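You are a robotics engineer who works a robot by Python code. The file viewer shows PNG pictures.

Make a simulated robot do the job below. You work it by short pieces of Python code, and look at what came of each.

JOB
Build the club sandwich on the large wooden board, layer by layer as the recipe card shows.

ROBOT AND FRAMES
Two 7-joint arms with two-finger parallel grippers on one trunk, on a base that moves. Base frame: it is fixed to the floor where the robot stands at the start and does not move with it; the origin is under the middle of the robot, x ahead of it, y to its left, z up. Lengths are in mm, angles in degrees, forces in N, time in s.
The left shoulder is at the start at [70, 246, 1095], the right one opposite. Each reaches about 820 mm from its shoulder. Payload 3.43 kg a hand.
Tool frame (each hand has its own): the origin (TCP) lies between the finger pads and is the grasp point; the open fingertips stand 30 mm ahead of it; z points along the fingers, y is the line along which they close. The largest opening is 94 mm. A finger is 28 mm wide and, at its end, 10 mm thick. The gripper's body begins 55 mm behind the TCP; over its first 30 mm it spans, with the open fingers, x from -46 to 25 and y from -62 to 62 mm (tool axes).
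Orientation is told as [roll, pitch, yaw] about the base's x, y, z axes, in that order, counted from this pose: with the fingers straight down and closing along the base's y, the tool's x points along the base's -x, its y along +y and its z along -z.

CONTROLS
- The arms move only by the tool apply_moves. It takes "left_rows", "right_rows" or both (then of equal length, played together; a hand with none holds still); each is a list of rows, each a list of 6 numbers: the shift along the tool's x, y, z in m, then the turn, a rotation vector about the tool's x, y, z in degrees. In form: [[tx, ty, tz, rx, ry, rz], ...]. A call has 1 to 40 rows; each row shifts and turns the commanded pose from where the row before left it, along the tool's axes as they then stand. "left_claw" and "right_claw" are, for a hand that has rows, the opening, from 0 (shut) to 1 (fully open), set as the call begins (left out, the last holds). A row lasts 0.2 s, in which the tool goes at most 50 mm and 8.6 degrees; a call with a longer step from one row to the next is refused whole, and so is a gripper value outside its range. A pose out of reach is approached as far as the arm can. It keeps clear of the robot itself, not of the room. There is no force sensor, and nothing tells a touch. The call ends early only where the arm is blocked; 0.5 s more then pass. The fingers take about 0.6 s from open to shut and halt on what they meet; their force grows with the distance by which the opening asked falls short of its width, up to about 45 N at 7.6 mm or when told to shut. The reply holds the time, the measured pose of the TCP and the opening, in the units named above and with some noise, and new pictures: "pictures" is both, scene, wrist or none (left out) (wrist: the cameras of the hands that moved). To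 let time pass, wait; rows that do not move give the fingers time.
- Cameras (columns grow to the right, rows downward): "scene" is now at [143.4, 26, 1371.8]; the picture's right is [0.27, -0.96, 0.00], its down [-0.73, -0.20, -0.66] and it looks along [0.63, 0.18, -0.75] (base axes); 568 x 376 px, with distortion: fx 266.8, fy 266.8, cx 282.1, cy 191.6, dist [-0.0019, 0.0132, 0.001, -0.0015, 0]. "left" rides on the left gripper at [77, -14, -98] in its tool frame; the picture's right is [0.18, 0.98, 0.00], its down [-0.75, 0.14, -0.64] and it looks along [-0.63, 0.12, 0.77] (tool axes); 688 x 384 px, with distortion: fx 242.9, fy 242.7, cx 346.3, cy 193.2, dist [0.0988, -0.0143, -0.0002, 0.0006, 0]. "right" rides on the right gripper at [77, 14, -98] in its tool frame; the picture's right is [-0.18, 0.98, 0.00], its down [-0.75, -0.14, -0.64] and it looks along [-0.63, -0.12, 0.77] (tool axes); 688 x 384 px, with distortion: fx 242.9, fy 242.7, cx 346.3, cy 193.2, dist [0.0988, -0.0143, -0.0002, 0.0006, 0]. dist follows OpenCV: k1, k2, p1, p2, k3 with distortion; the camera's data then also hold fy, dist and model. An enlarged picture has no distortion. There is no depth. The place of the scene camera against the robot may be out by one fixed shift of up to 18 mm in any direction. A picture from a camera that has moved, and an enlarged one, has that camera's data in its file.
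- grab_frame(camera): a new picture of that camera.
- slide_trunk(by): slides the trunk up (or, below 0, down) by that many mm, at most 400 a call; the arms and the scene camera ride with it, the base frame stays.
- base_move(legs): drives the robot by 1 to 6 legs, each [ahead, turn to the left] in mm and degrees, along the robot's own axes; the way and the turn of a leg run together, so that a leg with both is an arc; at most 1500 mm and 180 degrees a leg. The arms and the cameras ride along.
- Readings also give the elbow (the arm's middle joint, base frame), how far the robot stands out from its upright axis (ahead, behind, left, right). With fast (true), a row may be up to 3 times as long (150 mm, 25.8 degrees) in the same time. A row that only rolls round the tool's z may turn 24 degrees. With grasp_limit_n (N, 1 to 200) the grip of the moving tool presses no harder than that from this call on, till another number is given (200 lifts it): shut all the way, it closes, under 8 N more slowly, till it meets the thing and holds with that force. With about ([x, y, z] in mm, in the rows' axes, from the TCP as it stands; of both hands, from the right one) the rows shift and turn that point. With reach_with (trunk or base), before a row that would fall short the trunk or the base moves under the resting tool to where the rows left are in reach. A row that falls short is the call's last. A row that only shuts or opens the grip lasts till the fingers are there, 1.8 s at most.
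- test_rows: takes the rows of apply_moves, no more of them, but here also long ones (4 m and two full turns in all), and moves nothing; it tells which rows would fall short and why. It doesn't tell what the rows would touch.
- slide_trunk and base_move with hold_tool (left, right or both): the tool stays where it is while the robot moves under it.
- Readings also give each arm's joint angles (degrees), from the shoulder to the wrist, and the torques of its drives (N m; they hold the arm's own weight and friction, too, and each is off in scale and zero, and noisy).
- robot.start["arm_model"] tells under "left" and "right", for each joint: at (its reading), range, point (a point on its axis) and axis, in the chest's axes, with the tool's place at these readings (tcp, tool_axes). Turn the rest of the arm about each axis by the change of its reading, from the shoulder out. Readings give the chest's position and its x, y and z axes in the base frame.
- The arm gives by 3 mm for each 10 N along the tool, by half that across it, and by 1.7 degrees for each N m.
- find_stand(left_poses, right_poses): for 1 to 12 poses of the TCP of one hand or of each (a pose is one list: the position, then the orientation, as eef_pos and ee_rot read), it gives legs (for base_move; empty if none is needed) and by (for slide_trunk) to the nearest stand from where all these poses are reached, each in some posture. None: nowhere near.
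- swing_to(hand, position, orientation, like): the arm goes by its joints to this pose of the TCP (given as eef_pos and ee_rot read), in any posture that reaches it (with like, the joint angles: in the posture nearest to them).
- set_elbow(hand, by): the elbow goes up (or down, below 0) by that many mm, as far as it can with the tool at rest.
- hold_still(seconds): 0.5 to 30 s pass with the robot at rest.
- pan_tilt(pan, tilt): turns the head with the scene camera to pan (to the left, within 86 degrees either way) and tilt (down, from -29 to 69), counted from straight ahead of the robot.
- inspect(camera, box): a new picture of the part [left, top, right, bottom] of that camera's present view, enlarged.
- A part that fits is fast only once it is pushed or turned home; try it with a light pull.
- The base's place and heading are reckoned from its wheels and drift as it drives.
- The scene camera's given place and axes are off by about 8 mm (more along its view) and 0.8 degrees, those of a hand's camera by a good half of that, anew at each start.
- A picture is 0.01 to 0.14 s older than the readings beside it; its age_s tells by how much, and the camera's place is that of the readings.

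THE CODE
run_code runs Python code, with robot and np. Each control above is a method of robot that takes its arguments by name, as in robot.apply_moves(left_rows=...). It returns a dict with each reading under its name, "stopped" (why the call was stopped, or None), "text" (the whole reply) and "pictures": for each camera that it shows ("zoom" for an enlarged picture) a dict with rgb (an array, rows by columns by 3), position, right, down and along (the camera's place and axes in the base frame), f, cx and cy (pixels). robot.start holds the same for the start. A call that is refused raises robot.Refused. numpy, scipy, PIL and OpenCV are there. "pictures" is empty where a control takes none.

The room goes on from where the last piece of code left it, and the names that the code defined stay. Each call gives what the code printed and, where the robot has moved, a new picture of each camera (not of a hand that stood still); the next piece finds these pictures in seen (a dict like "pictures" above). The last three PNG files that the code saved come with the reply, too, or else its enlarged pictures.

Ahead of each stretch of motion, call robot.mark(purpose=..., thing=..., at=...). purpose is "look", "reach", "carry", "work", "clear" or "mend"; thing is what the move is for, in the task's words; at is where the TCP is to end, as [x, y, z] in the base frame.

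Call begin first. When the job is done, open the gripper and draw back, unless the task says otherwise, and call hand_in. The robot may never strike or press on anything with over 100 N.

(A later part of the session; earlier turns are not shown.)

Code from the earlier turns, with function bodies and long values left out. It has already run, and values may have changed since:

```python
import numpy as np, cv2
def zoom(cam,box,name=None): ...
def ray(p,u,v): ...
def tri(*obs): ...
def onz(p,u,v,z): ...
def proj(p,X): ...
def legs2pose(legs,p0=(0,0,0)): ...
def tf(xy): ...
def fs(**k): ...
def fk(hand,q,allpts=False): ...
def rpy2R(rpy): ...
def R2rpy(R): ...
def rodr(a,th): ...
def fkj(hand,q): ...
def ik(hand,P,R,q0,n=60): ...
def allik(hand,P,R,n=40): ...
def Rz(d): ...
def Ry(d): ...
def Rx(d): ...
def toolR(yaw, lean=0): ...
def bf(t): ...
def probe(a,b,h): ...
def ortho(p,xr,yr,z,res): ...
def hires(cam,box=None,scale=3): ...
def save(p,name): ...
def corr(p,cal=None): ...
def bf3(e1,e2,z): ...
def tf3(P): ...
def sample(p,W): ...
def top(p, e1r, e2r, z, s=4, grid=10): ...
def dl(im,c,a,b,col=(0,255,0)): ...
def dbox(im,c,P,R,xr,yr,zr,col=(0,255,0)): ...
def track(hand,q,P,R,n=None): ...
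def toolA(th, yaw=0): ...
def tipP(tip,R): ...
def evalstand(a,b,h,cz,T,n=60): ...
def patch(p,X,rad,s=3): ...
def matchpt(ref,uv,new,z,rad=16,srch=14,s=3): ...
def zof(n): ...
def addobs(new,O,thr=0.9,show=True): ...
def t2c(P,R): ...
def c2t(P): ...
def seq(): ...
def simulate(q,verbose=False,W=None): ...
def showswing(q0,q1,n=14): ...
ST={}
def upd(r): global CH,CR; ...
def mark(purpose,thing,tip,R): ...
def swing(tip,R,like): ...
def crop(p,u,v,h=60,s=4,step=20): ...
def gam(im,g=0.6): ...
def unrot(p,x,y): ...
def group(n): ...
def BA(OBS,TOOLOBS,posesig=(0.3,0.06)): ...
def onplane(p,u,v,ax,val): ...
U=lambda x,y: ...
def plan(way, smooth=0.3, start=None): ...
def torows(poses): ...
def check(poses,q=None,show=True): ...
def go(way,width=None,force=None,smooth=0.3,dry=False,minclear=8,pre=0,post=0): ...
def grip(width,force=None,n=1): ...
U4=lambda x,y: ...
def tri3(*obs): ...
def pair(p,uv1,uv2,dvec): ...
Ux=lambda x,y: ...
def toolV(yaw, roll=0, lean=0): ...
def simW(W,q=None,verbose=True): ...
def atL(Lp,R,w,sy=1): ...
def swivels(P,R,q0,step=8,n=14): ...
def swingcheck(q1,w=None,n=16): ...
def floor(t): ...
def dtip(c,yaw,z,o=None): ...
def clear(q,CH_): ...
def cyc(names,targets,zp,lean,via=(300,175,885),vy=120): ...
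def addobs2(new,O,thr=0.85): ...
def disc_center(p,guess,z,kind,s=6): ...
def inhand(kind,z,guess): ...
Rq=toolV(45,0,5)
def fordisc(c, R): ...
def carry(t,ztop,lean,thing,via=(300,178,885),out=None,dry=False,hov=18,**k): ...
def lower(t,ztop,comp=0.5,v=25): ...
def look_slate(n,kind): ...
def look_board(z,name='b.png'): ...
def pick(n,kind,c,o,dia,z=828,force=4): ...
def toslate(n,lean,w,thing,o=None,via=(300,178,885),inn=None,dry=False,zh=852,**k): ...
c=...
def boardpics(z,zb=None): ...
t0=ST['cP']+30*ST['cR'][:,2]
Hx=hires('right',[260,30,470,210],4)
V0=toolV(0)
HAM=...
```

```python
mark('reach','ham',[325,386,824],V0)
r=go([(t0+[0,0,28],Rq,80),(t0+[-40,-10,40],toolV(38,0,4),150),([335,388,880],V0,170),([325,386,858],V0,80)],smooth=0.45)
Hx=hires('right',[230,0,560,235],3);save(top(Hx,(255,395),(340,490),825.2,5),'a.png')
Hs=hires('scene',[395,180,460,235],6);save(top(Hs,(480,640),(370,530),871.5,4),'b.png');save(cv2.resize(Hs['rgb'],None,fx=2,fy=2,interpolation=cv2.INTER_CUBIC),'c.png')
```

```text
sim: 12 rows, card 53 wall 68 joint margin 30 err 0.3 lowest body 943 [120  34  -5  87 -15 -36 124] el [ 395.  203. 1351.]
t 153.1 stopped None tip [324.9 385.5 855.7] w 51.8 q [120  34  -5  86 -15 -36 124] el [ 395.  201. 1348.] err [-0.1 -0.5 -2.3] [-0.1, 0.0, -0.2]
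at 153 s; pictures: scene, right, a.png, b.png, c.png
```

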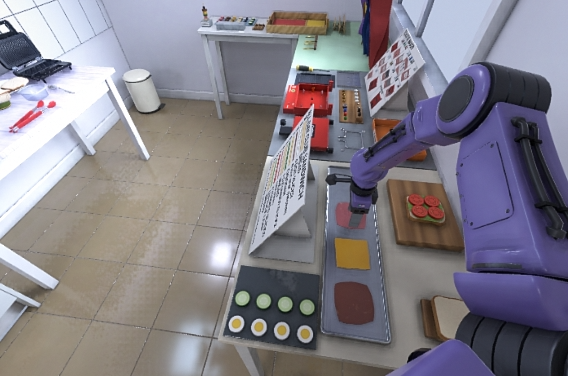

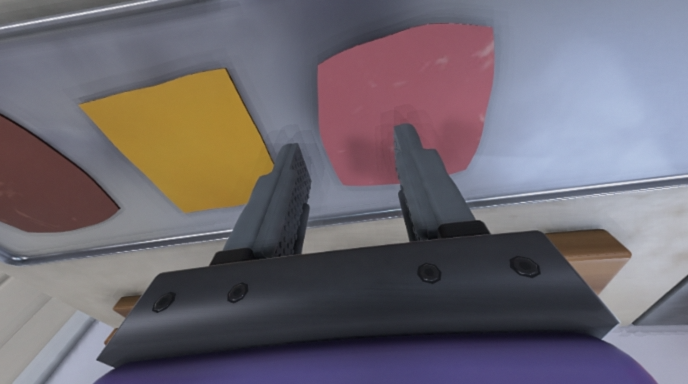

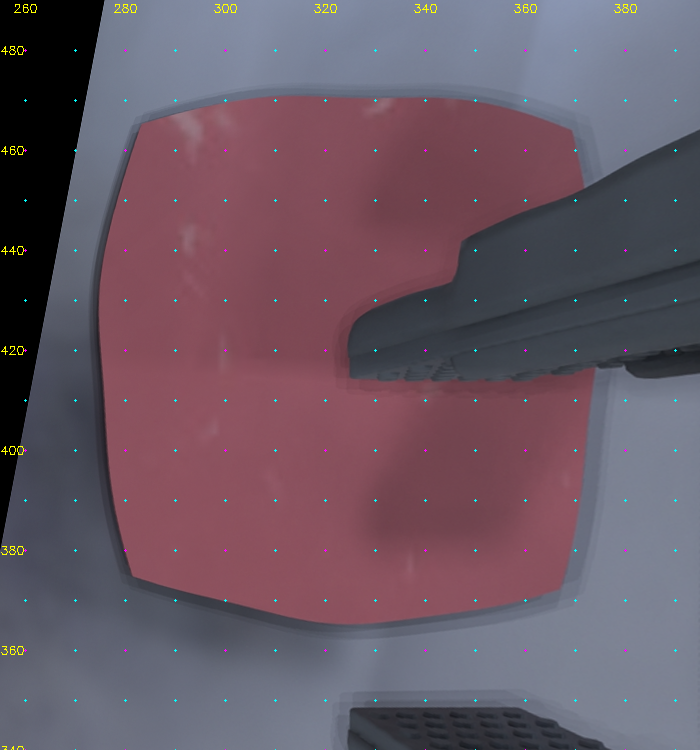

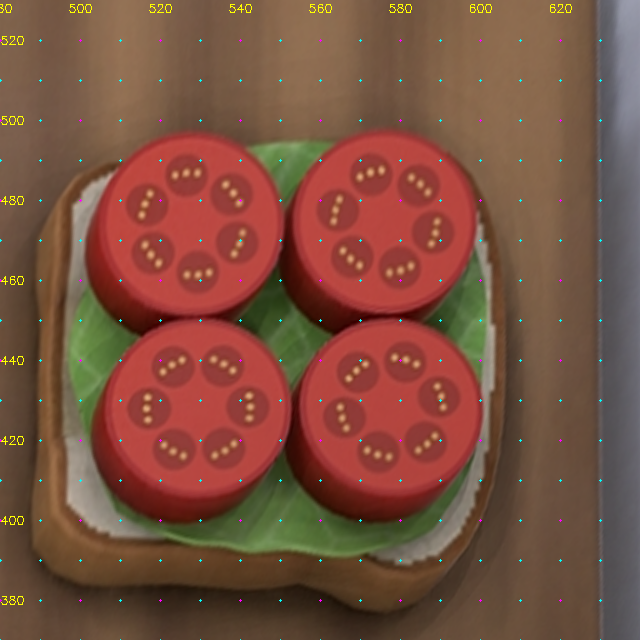

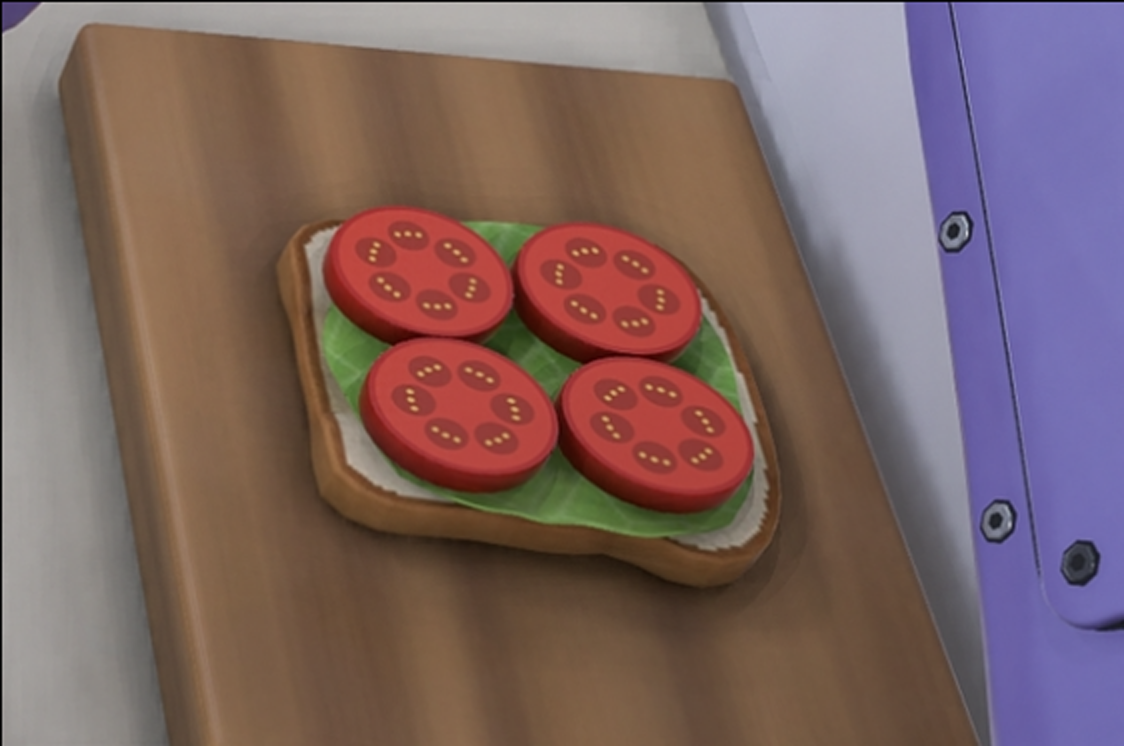

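```python
r=go([([325,386.5,835],V0,60),([325,386.5,823.5],V0,20)],width=27)
if ST['P'][2]-ST['cP'][2]>0.8:
    r=grip(0,force=5)
Hx=hires('right',[270,40,480,200],4);save(np.rot90(Hx['rgb'],2).copy(),'a.png')
```

```text
sim: 7 rows, card 45 wall 209 joint margin 48 err 0.0 lowest body 908 [113  35  -2  82 -15 -34 123] el [ 390.  212. 1323.]
t 155.0 stopped None tip [325.6 388.1 825. ] w 27.0 q [114  35  -2  82 -15 -34 122] el [ 390.  209. 1323.] err [0.7 1.4 1.5] [0.3, 0.2, -0.1]
t 156.7 stopped None tip [325.6 387.8 825.1] w 4.0 q [113  35  -2  82 -14 -34 122] el [ 389.  210. 1326.] err [0.7 1.2 1.6] [0.1, 0.1, 0.1]
at 157 s; pictures: scene, right, a.png
```

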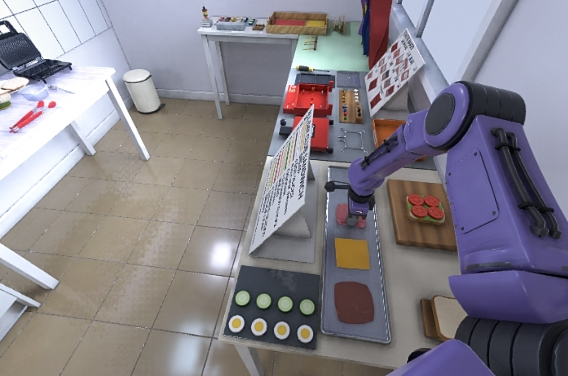

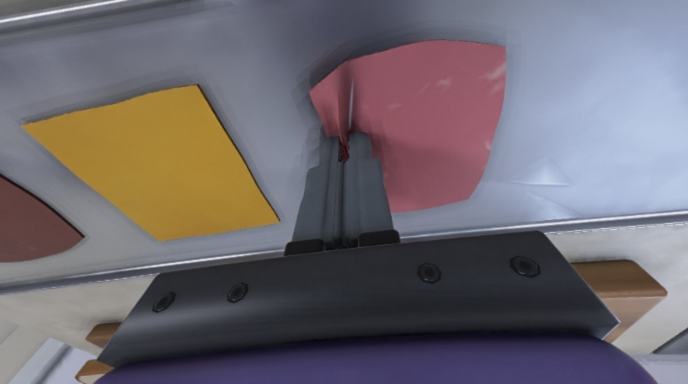

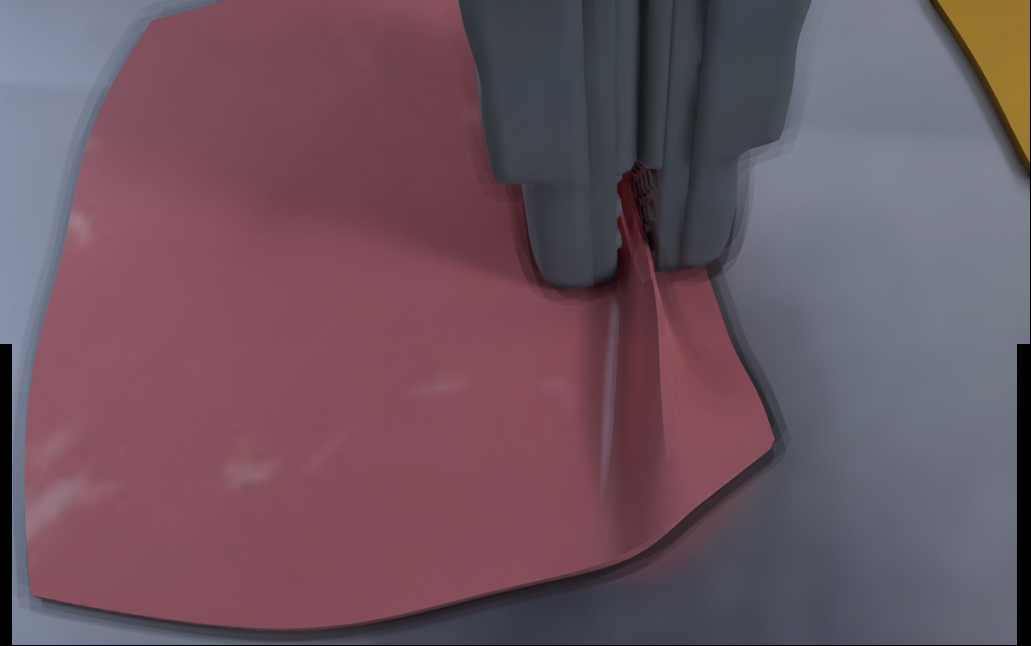

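```python
Hx=hires('right',[270,20,540,225],3);save(top(Hx,(255,395),(340,490),825.2,5),'a.png')
mark('carry','ham',[555,424,877],V0)
r=go([([326,395,870],V0,70),([340,410,925],V0,90),([470,490,965],V0,150),([555,500,965],V0,100)],smooth=0.5)
Hx=hires('right',[240,0,520,235],3);save(np.rot90(Hx['rgb'],2).copy(),'b.png')
Hs=hires('scene',[395,150,470,230],6);save(cv2.resize(Hs['rgb'],None,fx=1.5,fy=1.5,interpolation=cv2.INTER_CUBIC),'c.png')
```

```text
sim: 19 rows, card 46 wall 49 joint margin 39 err 0.2 lowest body 912 [119  58  -3  44  -3 -76 103] el [ 500.  191. 1305.]
t 160.9 stopped None tip [554.3 498.2 964.6] w 4.0 q [120  58  -4  46  -3 -75 103] el [ 502.  191. 1308.] err [-0.6 -1.8 -0.4] [-0.0, 0.2, 0.1]
at 162 s; pictures: scene, right, a.png, b.png, c.png
```

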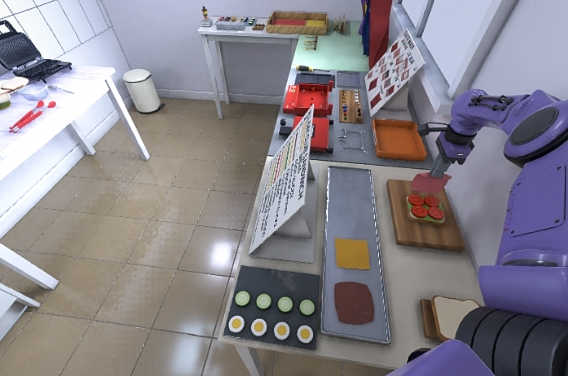

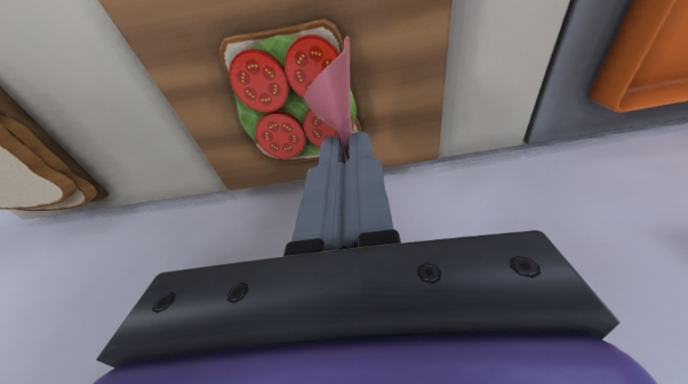

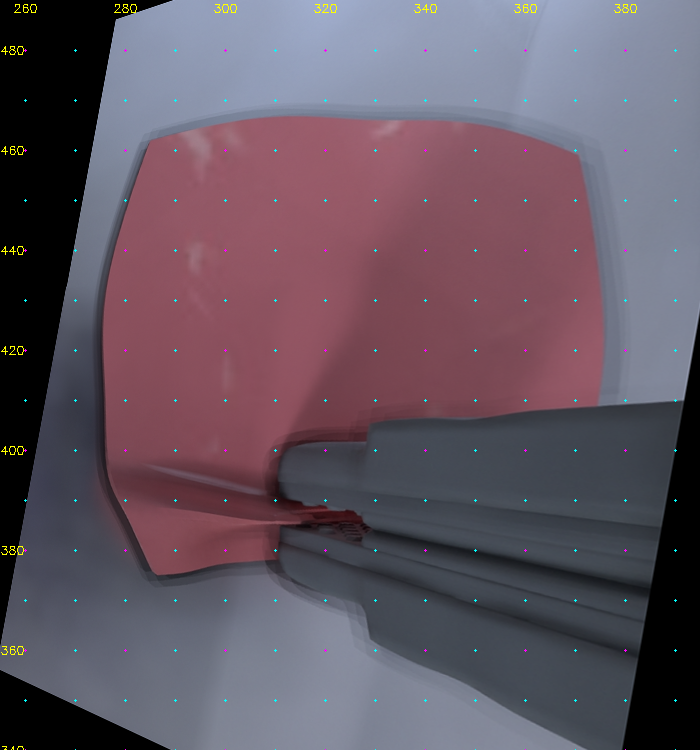

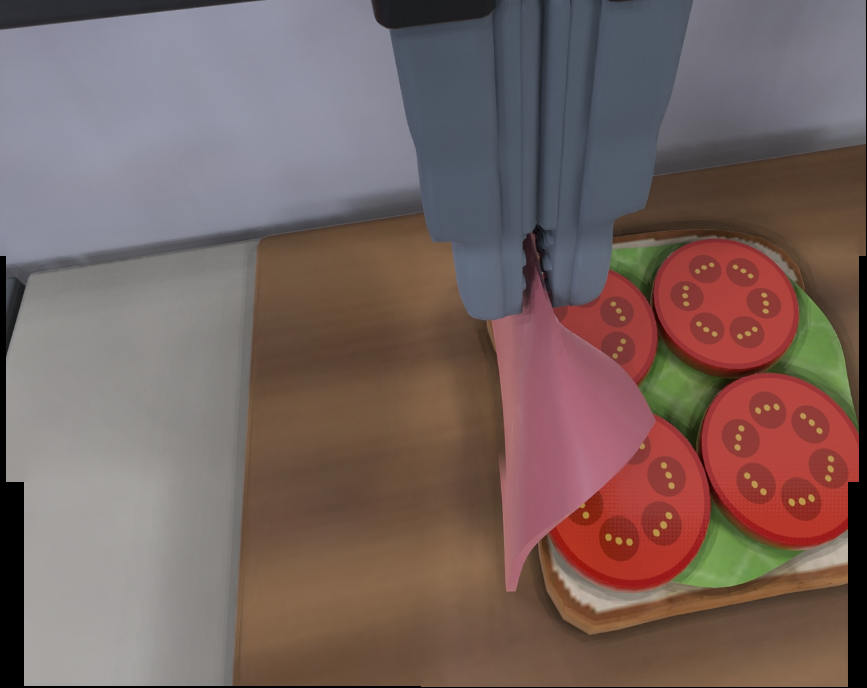

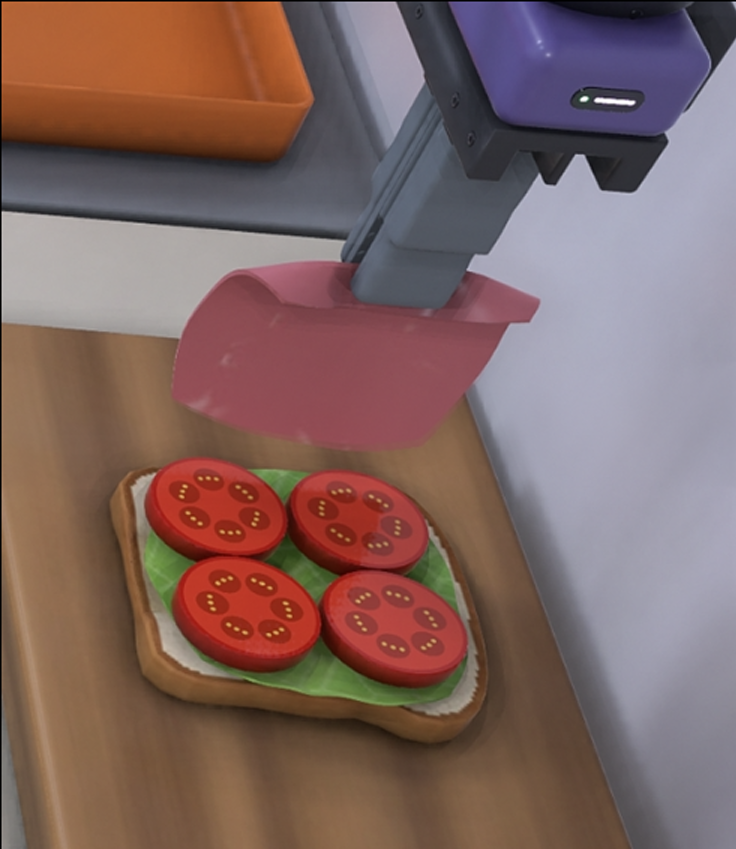

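```python
print([onplane(Hs,u/1.5,v/1.5,1,501) for u,v in [(350,448),(172,398),(425,441),(180,340),(500,340)]])
E=553
r=go([([E,501,948],V0,50),([E,480,942],V0,60),([E,457,925],V0,60),([E,436,900],V0,60),([E,423,881],V0,45),([E,421.5,875],V0,25)],smooth=0.4)
def sheetpics(z):
    Hx=hires('right',[200,0,540,235],3);save(np.rot90(Hx['rgb'],2).copy(),'a.png');save(top(Hx,(480,640),(370,530),z,4),'b.png')
    Hs=hires('scene',[398,175,460,230],6);save(cv2.resize(Hs['rgb'],None,fx=2,fy=2,interpolation=cv2.INTER_CUBIC),'c.png');return Hx,Hs
Hx,Hs=sheetpics(873.5)
```

```text
[array([575.8, 501. , 879.5]), array([508.1, 501. , 896.2]), array([598.7, 501. , 886.8]), array([500.9, 501. , 925.1]), array([601.5, 501. , 939.1])]
sim: 15 rows, card 263 wall 49 joint margin 37 err 0.2 lowest body 960 [131  61 -17  71 -16 -50 101] el [ 529.  176. 1323.]
t 166.4 stopped None tip [552.7 421.6 875.1] w 4.0 q [131  61 -17  71 -16 -50 101] el [ 529.  174. 1324.] err [-0.3  0.1  0.1] [0.1, 0.1, 0.1]
at 166 s; pictures: scene, right, a.png, b.png, c.png
```

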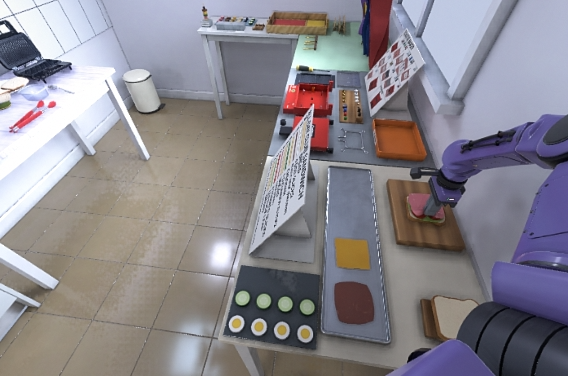

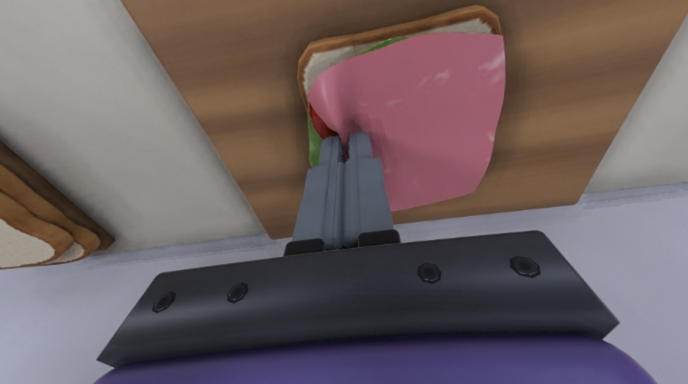

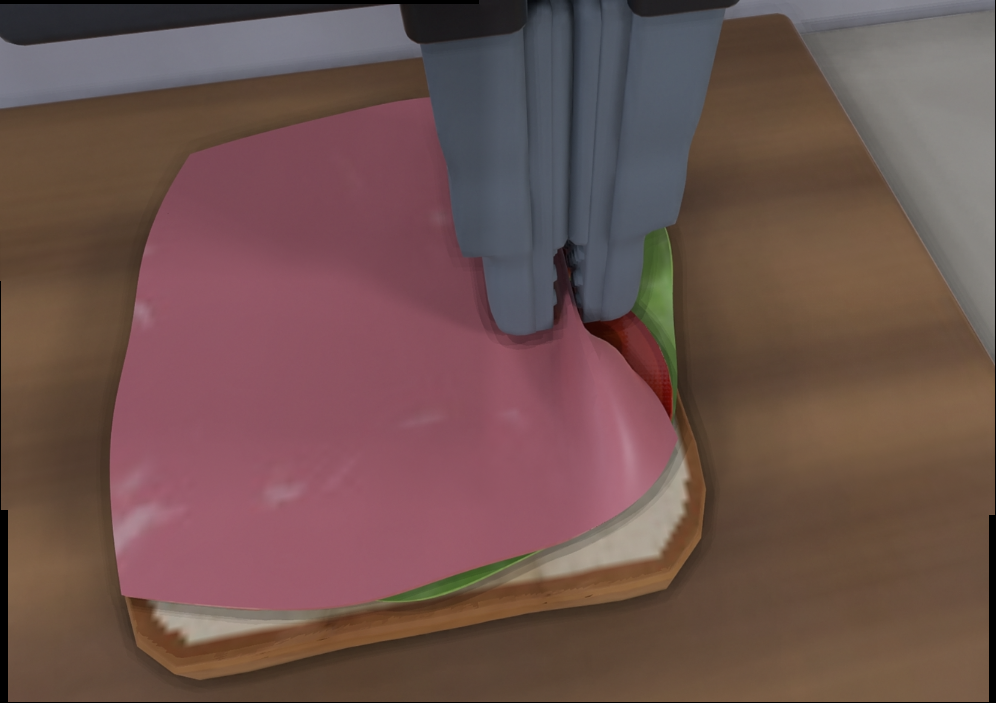

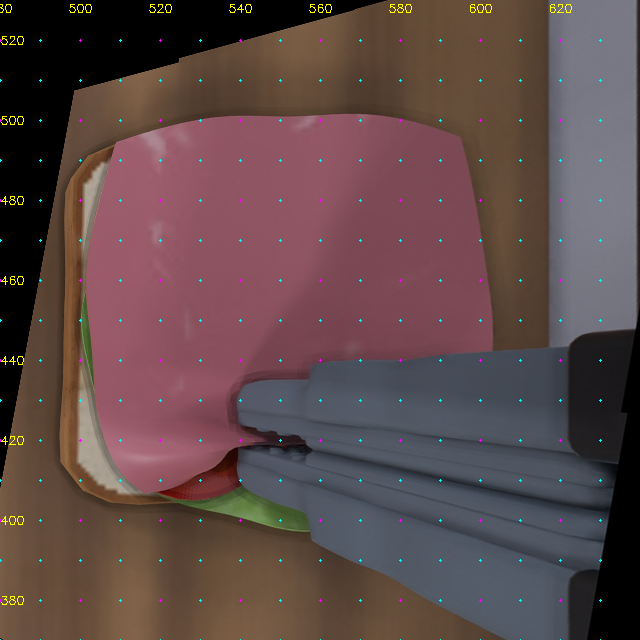

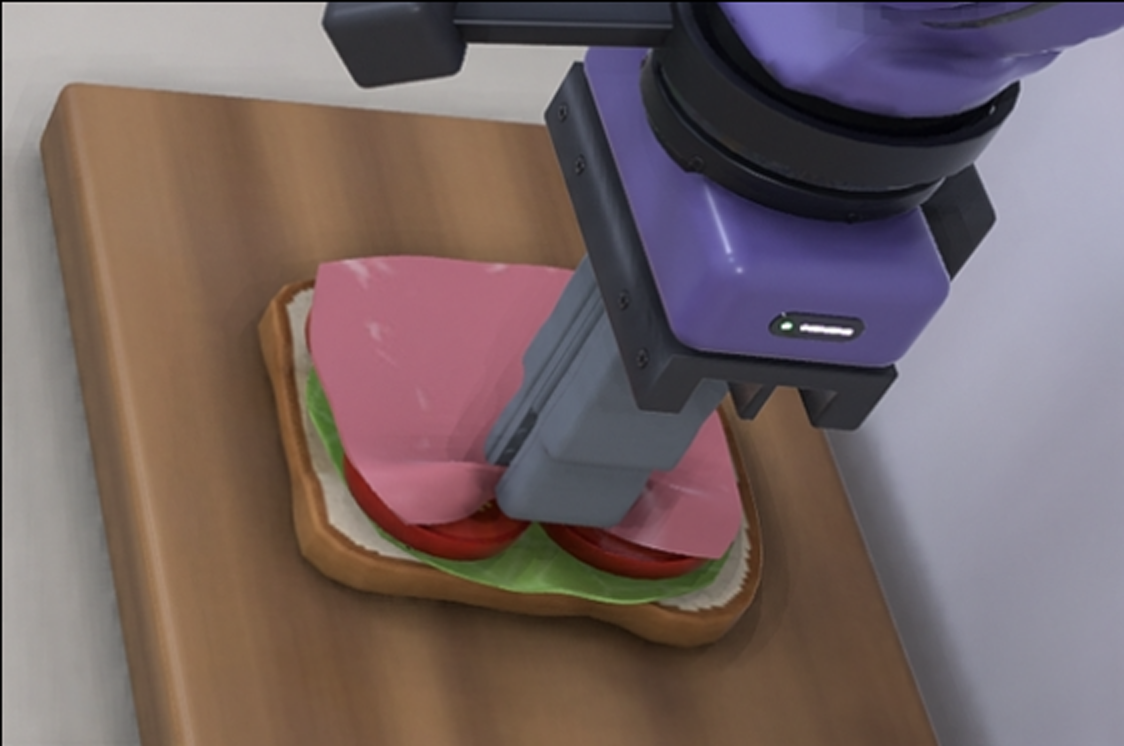

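```python
mark('clear','ham',[553,421.5,900],V0)
r=go([([E,421.5,878],V0,15)],smooth=0.1)
r=grip(40)
Hx,Hs=sheetpics(873.5)
```

```text
sim: 2 rows, card 269 wall 51 joint margin 38 err 0.0 lowest body 962 [132  61 -17  71 -16 -50 101] el [ 529.  175. 1325.]
t 167.2 stopped None tip [553.4 420.1 878.2] w 4.0 q [132  61 -17  71 -16 -50 101] el [ 530.  174. 1320.] err [ 0.5 -1.5  0.2] [0.1, 0.1, 0.1]
t 167.8 stopped None tip [553.8 423.1 877.6] w 40.0 q [132  61 -17  71 -16 -50 101] el [ 530.  176. 1325.] err [ 0.9  1.6 -0.4] [-0.0, 0.1, 0.1]
at 168 s; pictures: scene, right, a.png, b.png, c.png
```

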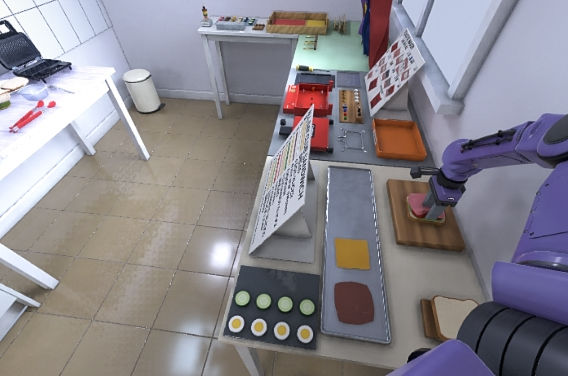

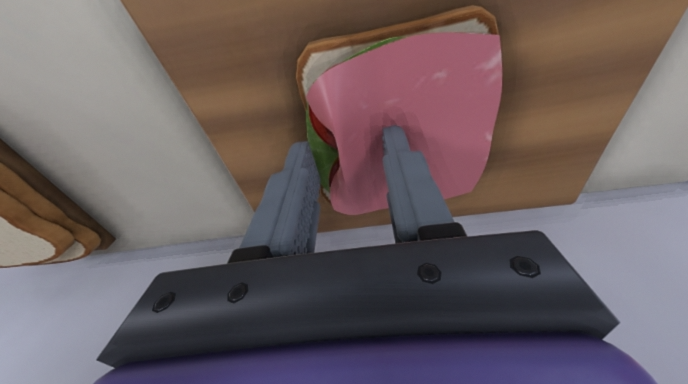

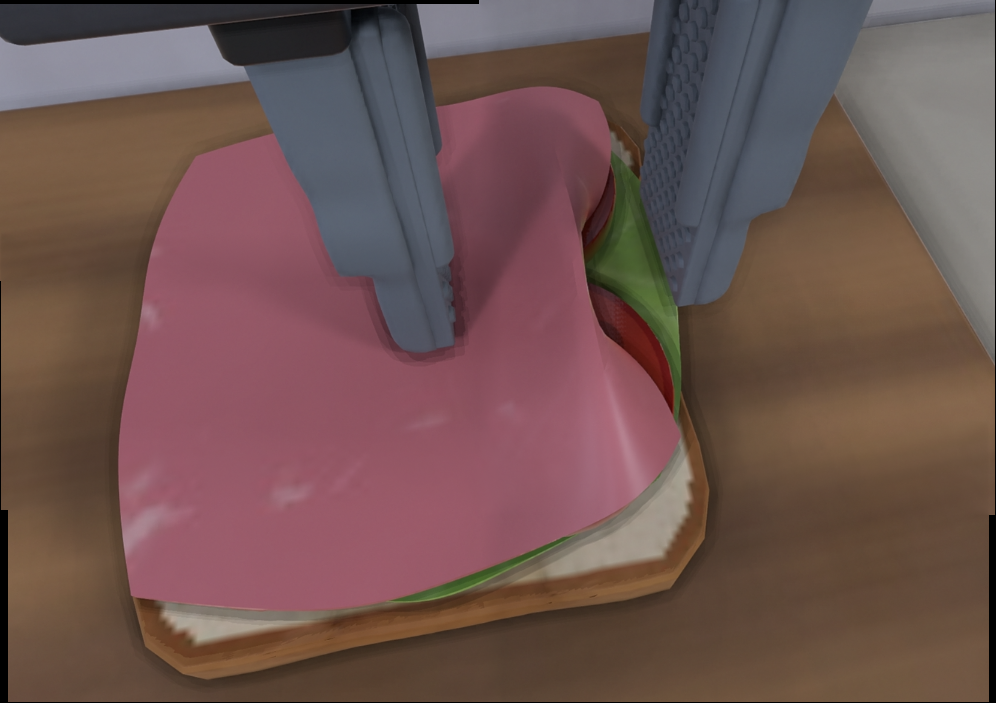

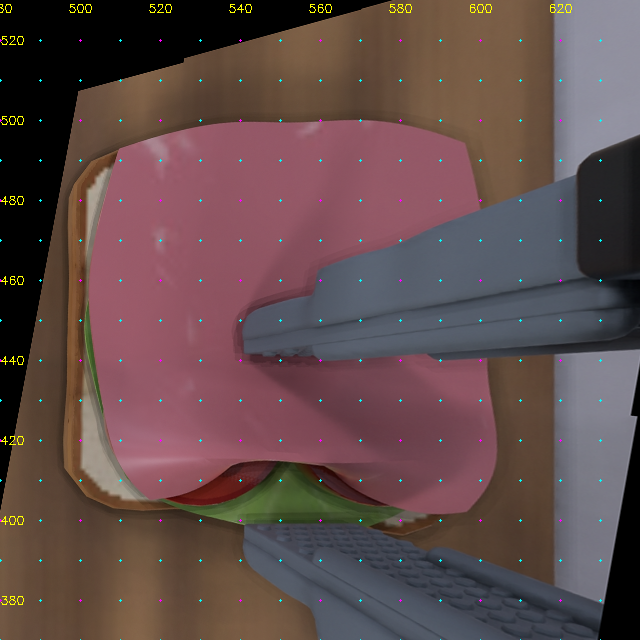

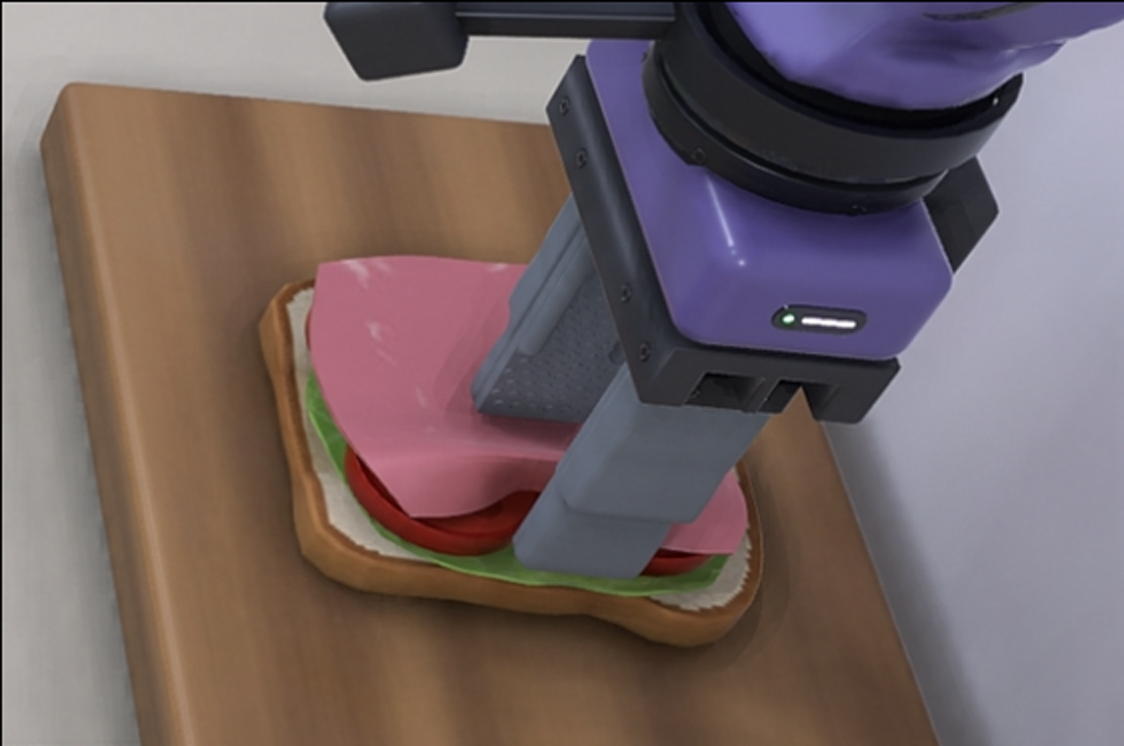

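```python
r=robot.hold_still(seconds=3);upd(r)
Hx,Hs=sheetpics(873.5)
```

```text
t 170.9 stopped None tip [553.9 423.  877.6] w 40.0 q [132  61 -17  71 -16 -50 101] el [ 530.  176. 1325.] err [ 1.   1.5 -0.4] [-0.0, 0.1, 0.1]
at 171 s; pictures: scene, a.png, b.png, c.png
```

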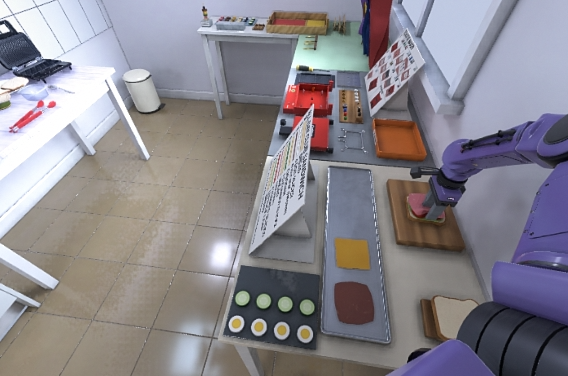

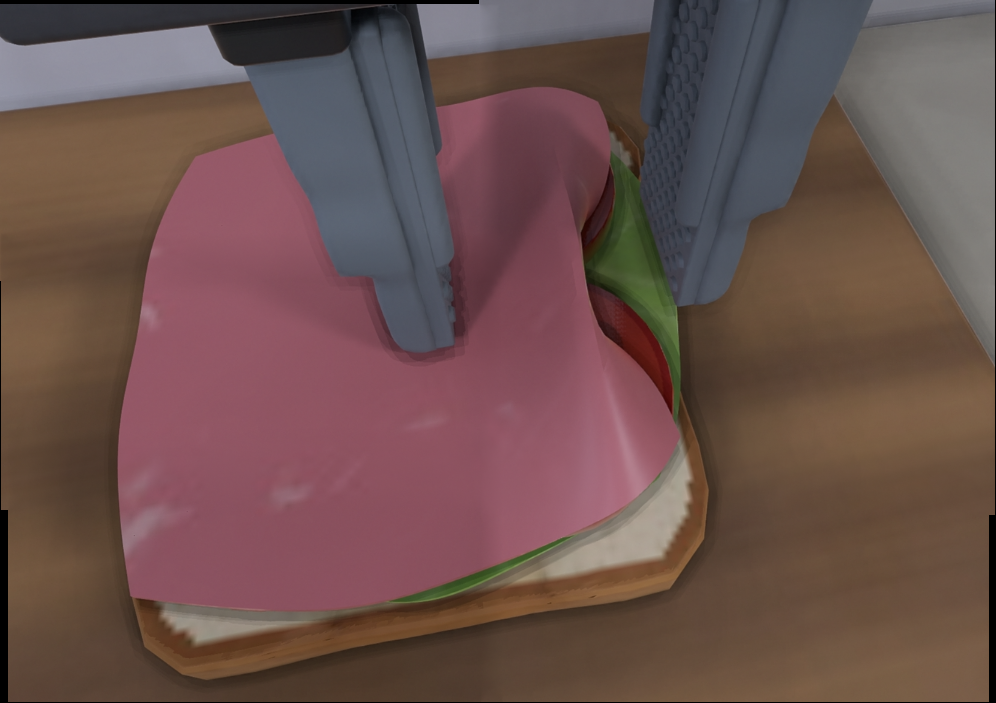

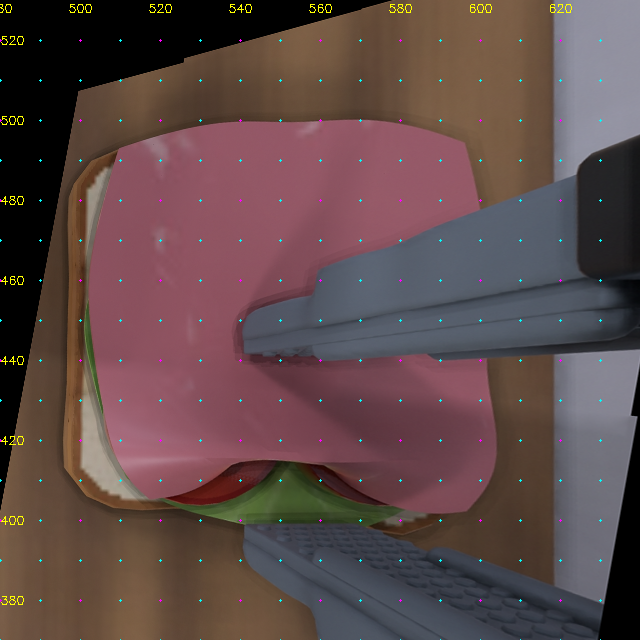

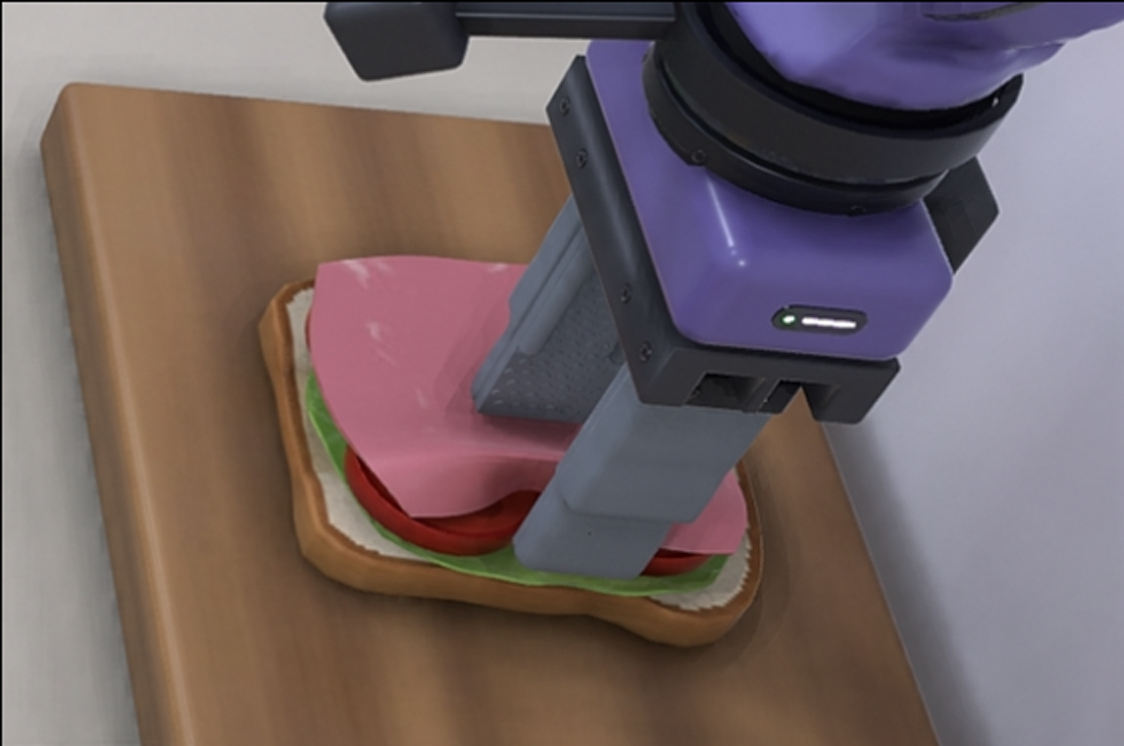

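```python
hh,ww=Hx['rgb'].shape[:2];U2=lambda x,y:(ww-1-x,hh-1-y)
print('corner L',tri3((Hx,*U2(680,438)),(Hs,412/2,515/2)))
print('corner R',tri3((Hx,*U2(599,102)),(Hs,727/2,554/2)))
for e2 in (412,416,420,424): print(e2,'crest',onplane(Hs,545/2,460/2,1,e2),'lip',onplane(Hs,528/2,492/2,1,e2),'hand crest',onplane(Hx,*U2(588,290),1,e2))
Hz=hires('right',[305,85,375,200],6);save(gam(np.rot90(Hz['rgb'],2).copy(),0.7),'a.png')
Hz=hires('scene',[412,195,448,222],6);save(gam(cv2.resize(Hz['rgb'],None,fx=4,fy=4,interpolation=cv2.INTER_CUBIC),0.7),'b.png')
```

```text
corner L (array([516. , 405.9, 876. ]), [0.2, 0.2])
corner R (array([591.3, 403. , 877.9]), [0.7, 0.7])
412 crest [541.9 412.  895.6] lip [542.8 412.  882.6] hand crest [558.1 412.  853.3]
416 crest [544.6 416.  891. ] lip [545.5 416.  877.9] hand crest [543.8 416.  880.6]
420 crest [547.2 420.  886.4] lip [548.1 420.  873.2] hand crest [529.4 420.  907.8]
424 crest [549.8 424.  881.7] lip [550.7 424.  868.4] hand crest [515.1 424.  935.1]
at 171 s; pictures: a.png, b.png
```

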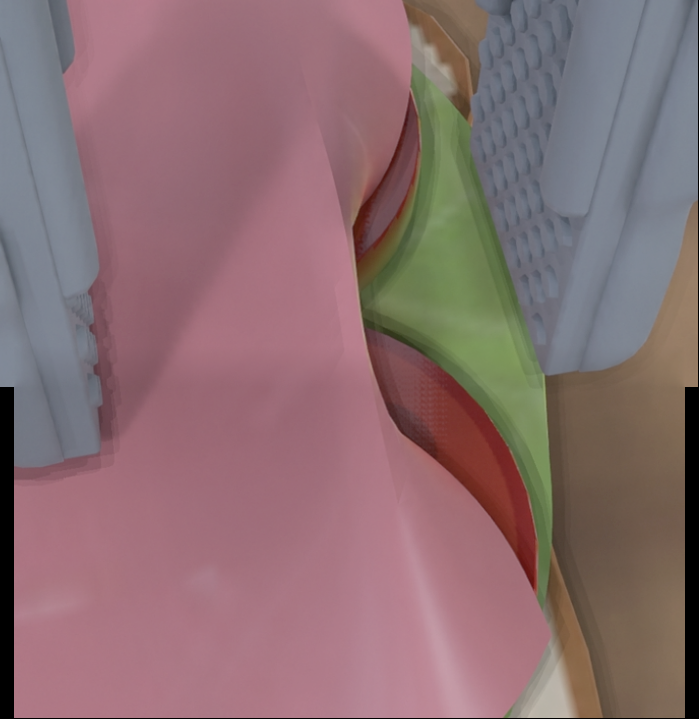

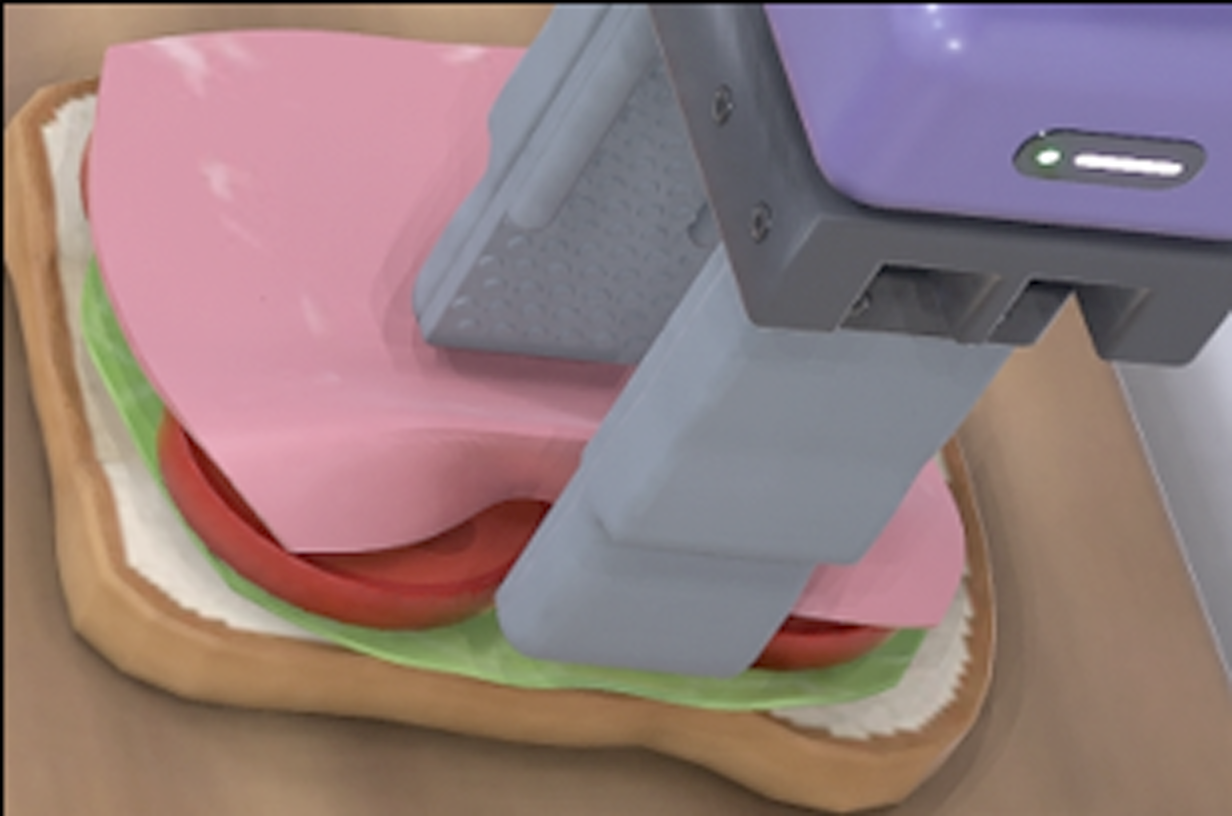

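```python
mark('work','ham',[553,447,884],V0)
r=go([([E,428,885.5],V0,30),([E,440,885],V0,22),([E,447,883.5],V0,18)],smooth=0.2)
Hx,Hs=sheetpics(873.5)
```

```text
sim: 8 rows, card 268 wall 51 joint margin 38 err 0.0 lowest body 965 [124  61 -10  63 -13 -56 101] el [ 521.  183. 1309.]
t 172.9 stopped None tip [552.8 446.6 882.6] w 40.0 q [124  62  -8  62 -14 -56 102] el [ 522.  181. 1307.] err [-0.2 -0.4 -0.9] [-0.0, 0.1, 0.1]
at 173 s; pictures: scene, right, a.png, b.png, c.png
```

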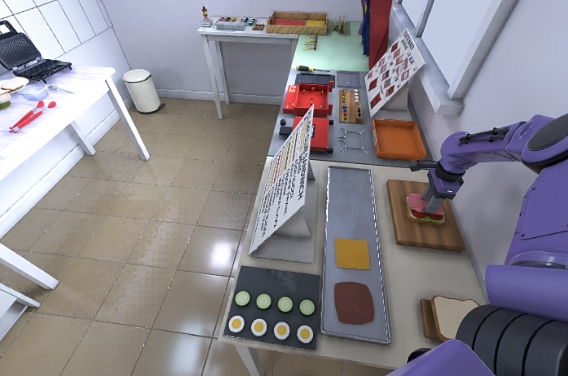

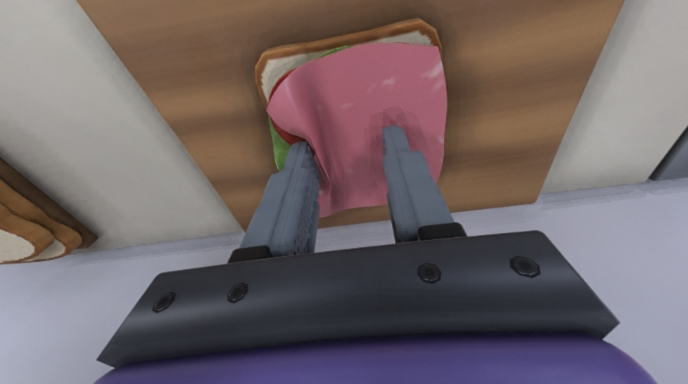

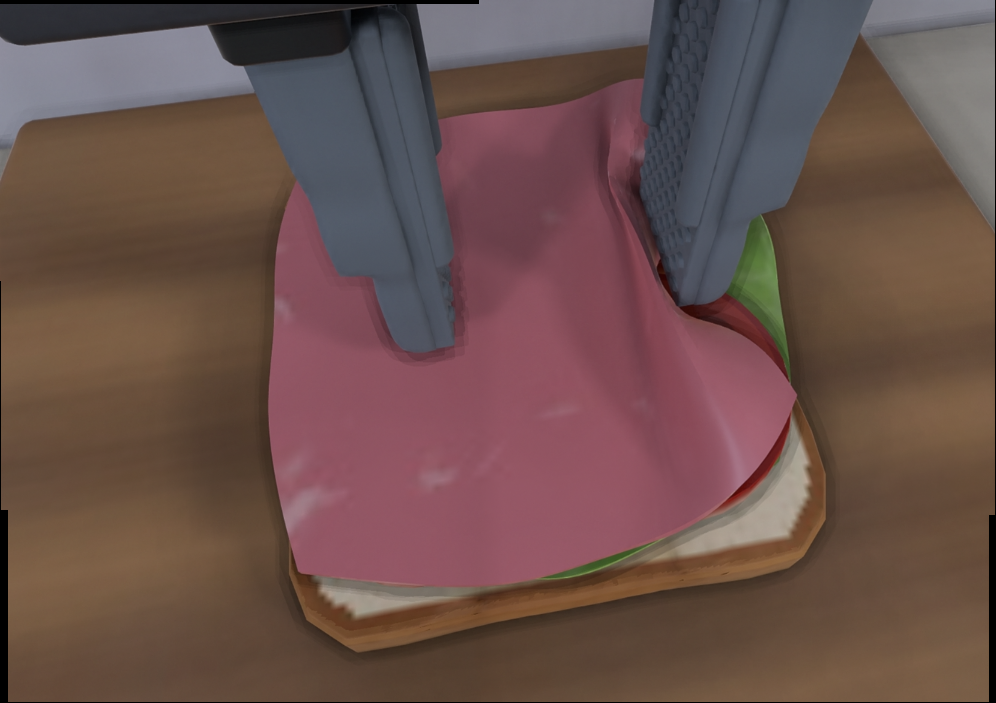

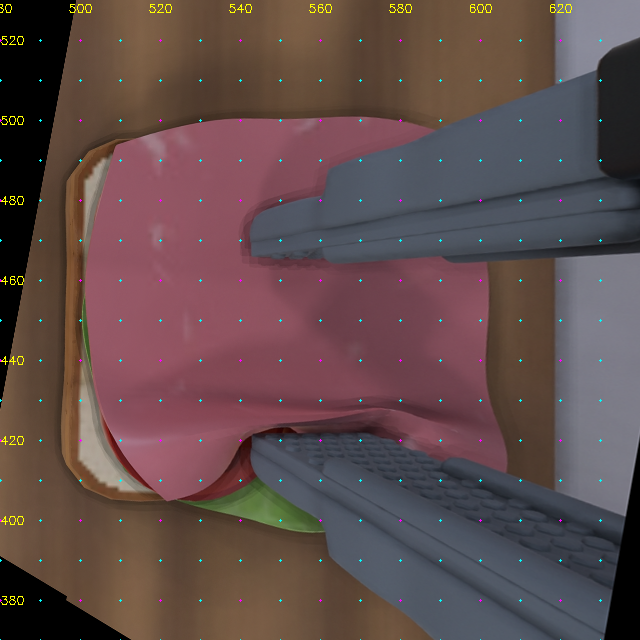

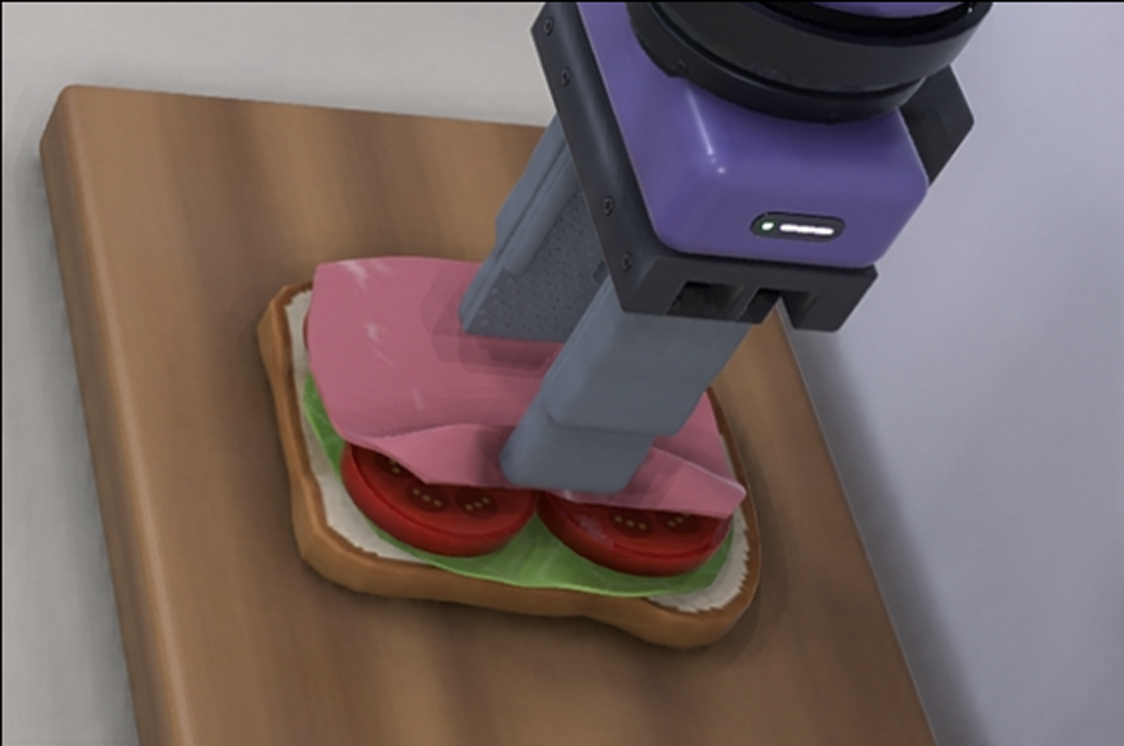

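```python
mark('mend','ham',[553,454,876],V0)
r=go([([E,440,890],V0,30),([E,440,897],V0,30),([E,441,889],V0,20)],smooth=0.2)
Hx,Hs=sheetpics(873.5)
```

```text
sim: 6 rows, card 266 wall 51 joint margin 40 err 0.3 lowest body 970 [128  62 -12  65 -16 -55 102] el [ 527.  179. 1317.]
t 174.7 stopped None tip [553.9 441.9 889.7] w 40.0 q [128  62 -12  65 -15 -55 102] el [ 527.  177. 1314.] err [1.  0.9 0.7] [-0.0, 0.1, 0.1]
at 175 s; pictures: scene, right, a.png, b.png, c.png
```

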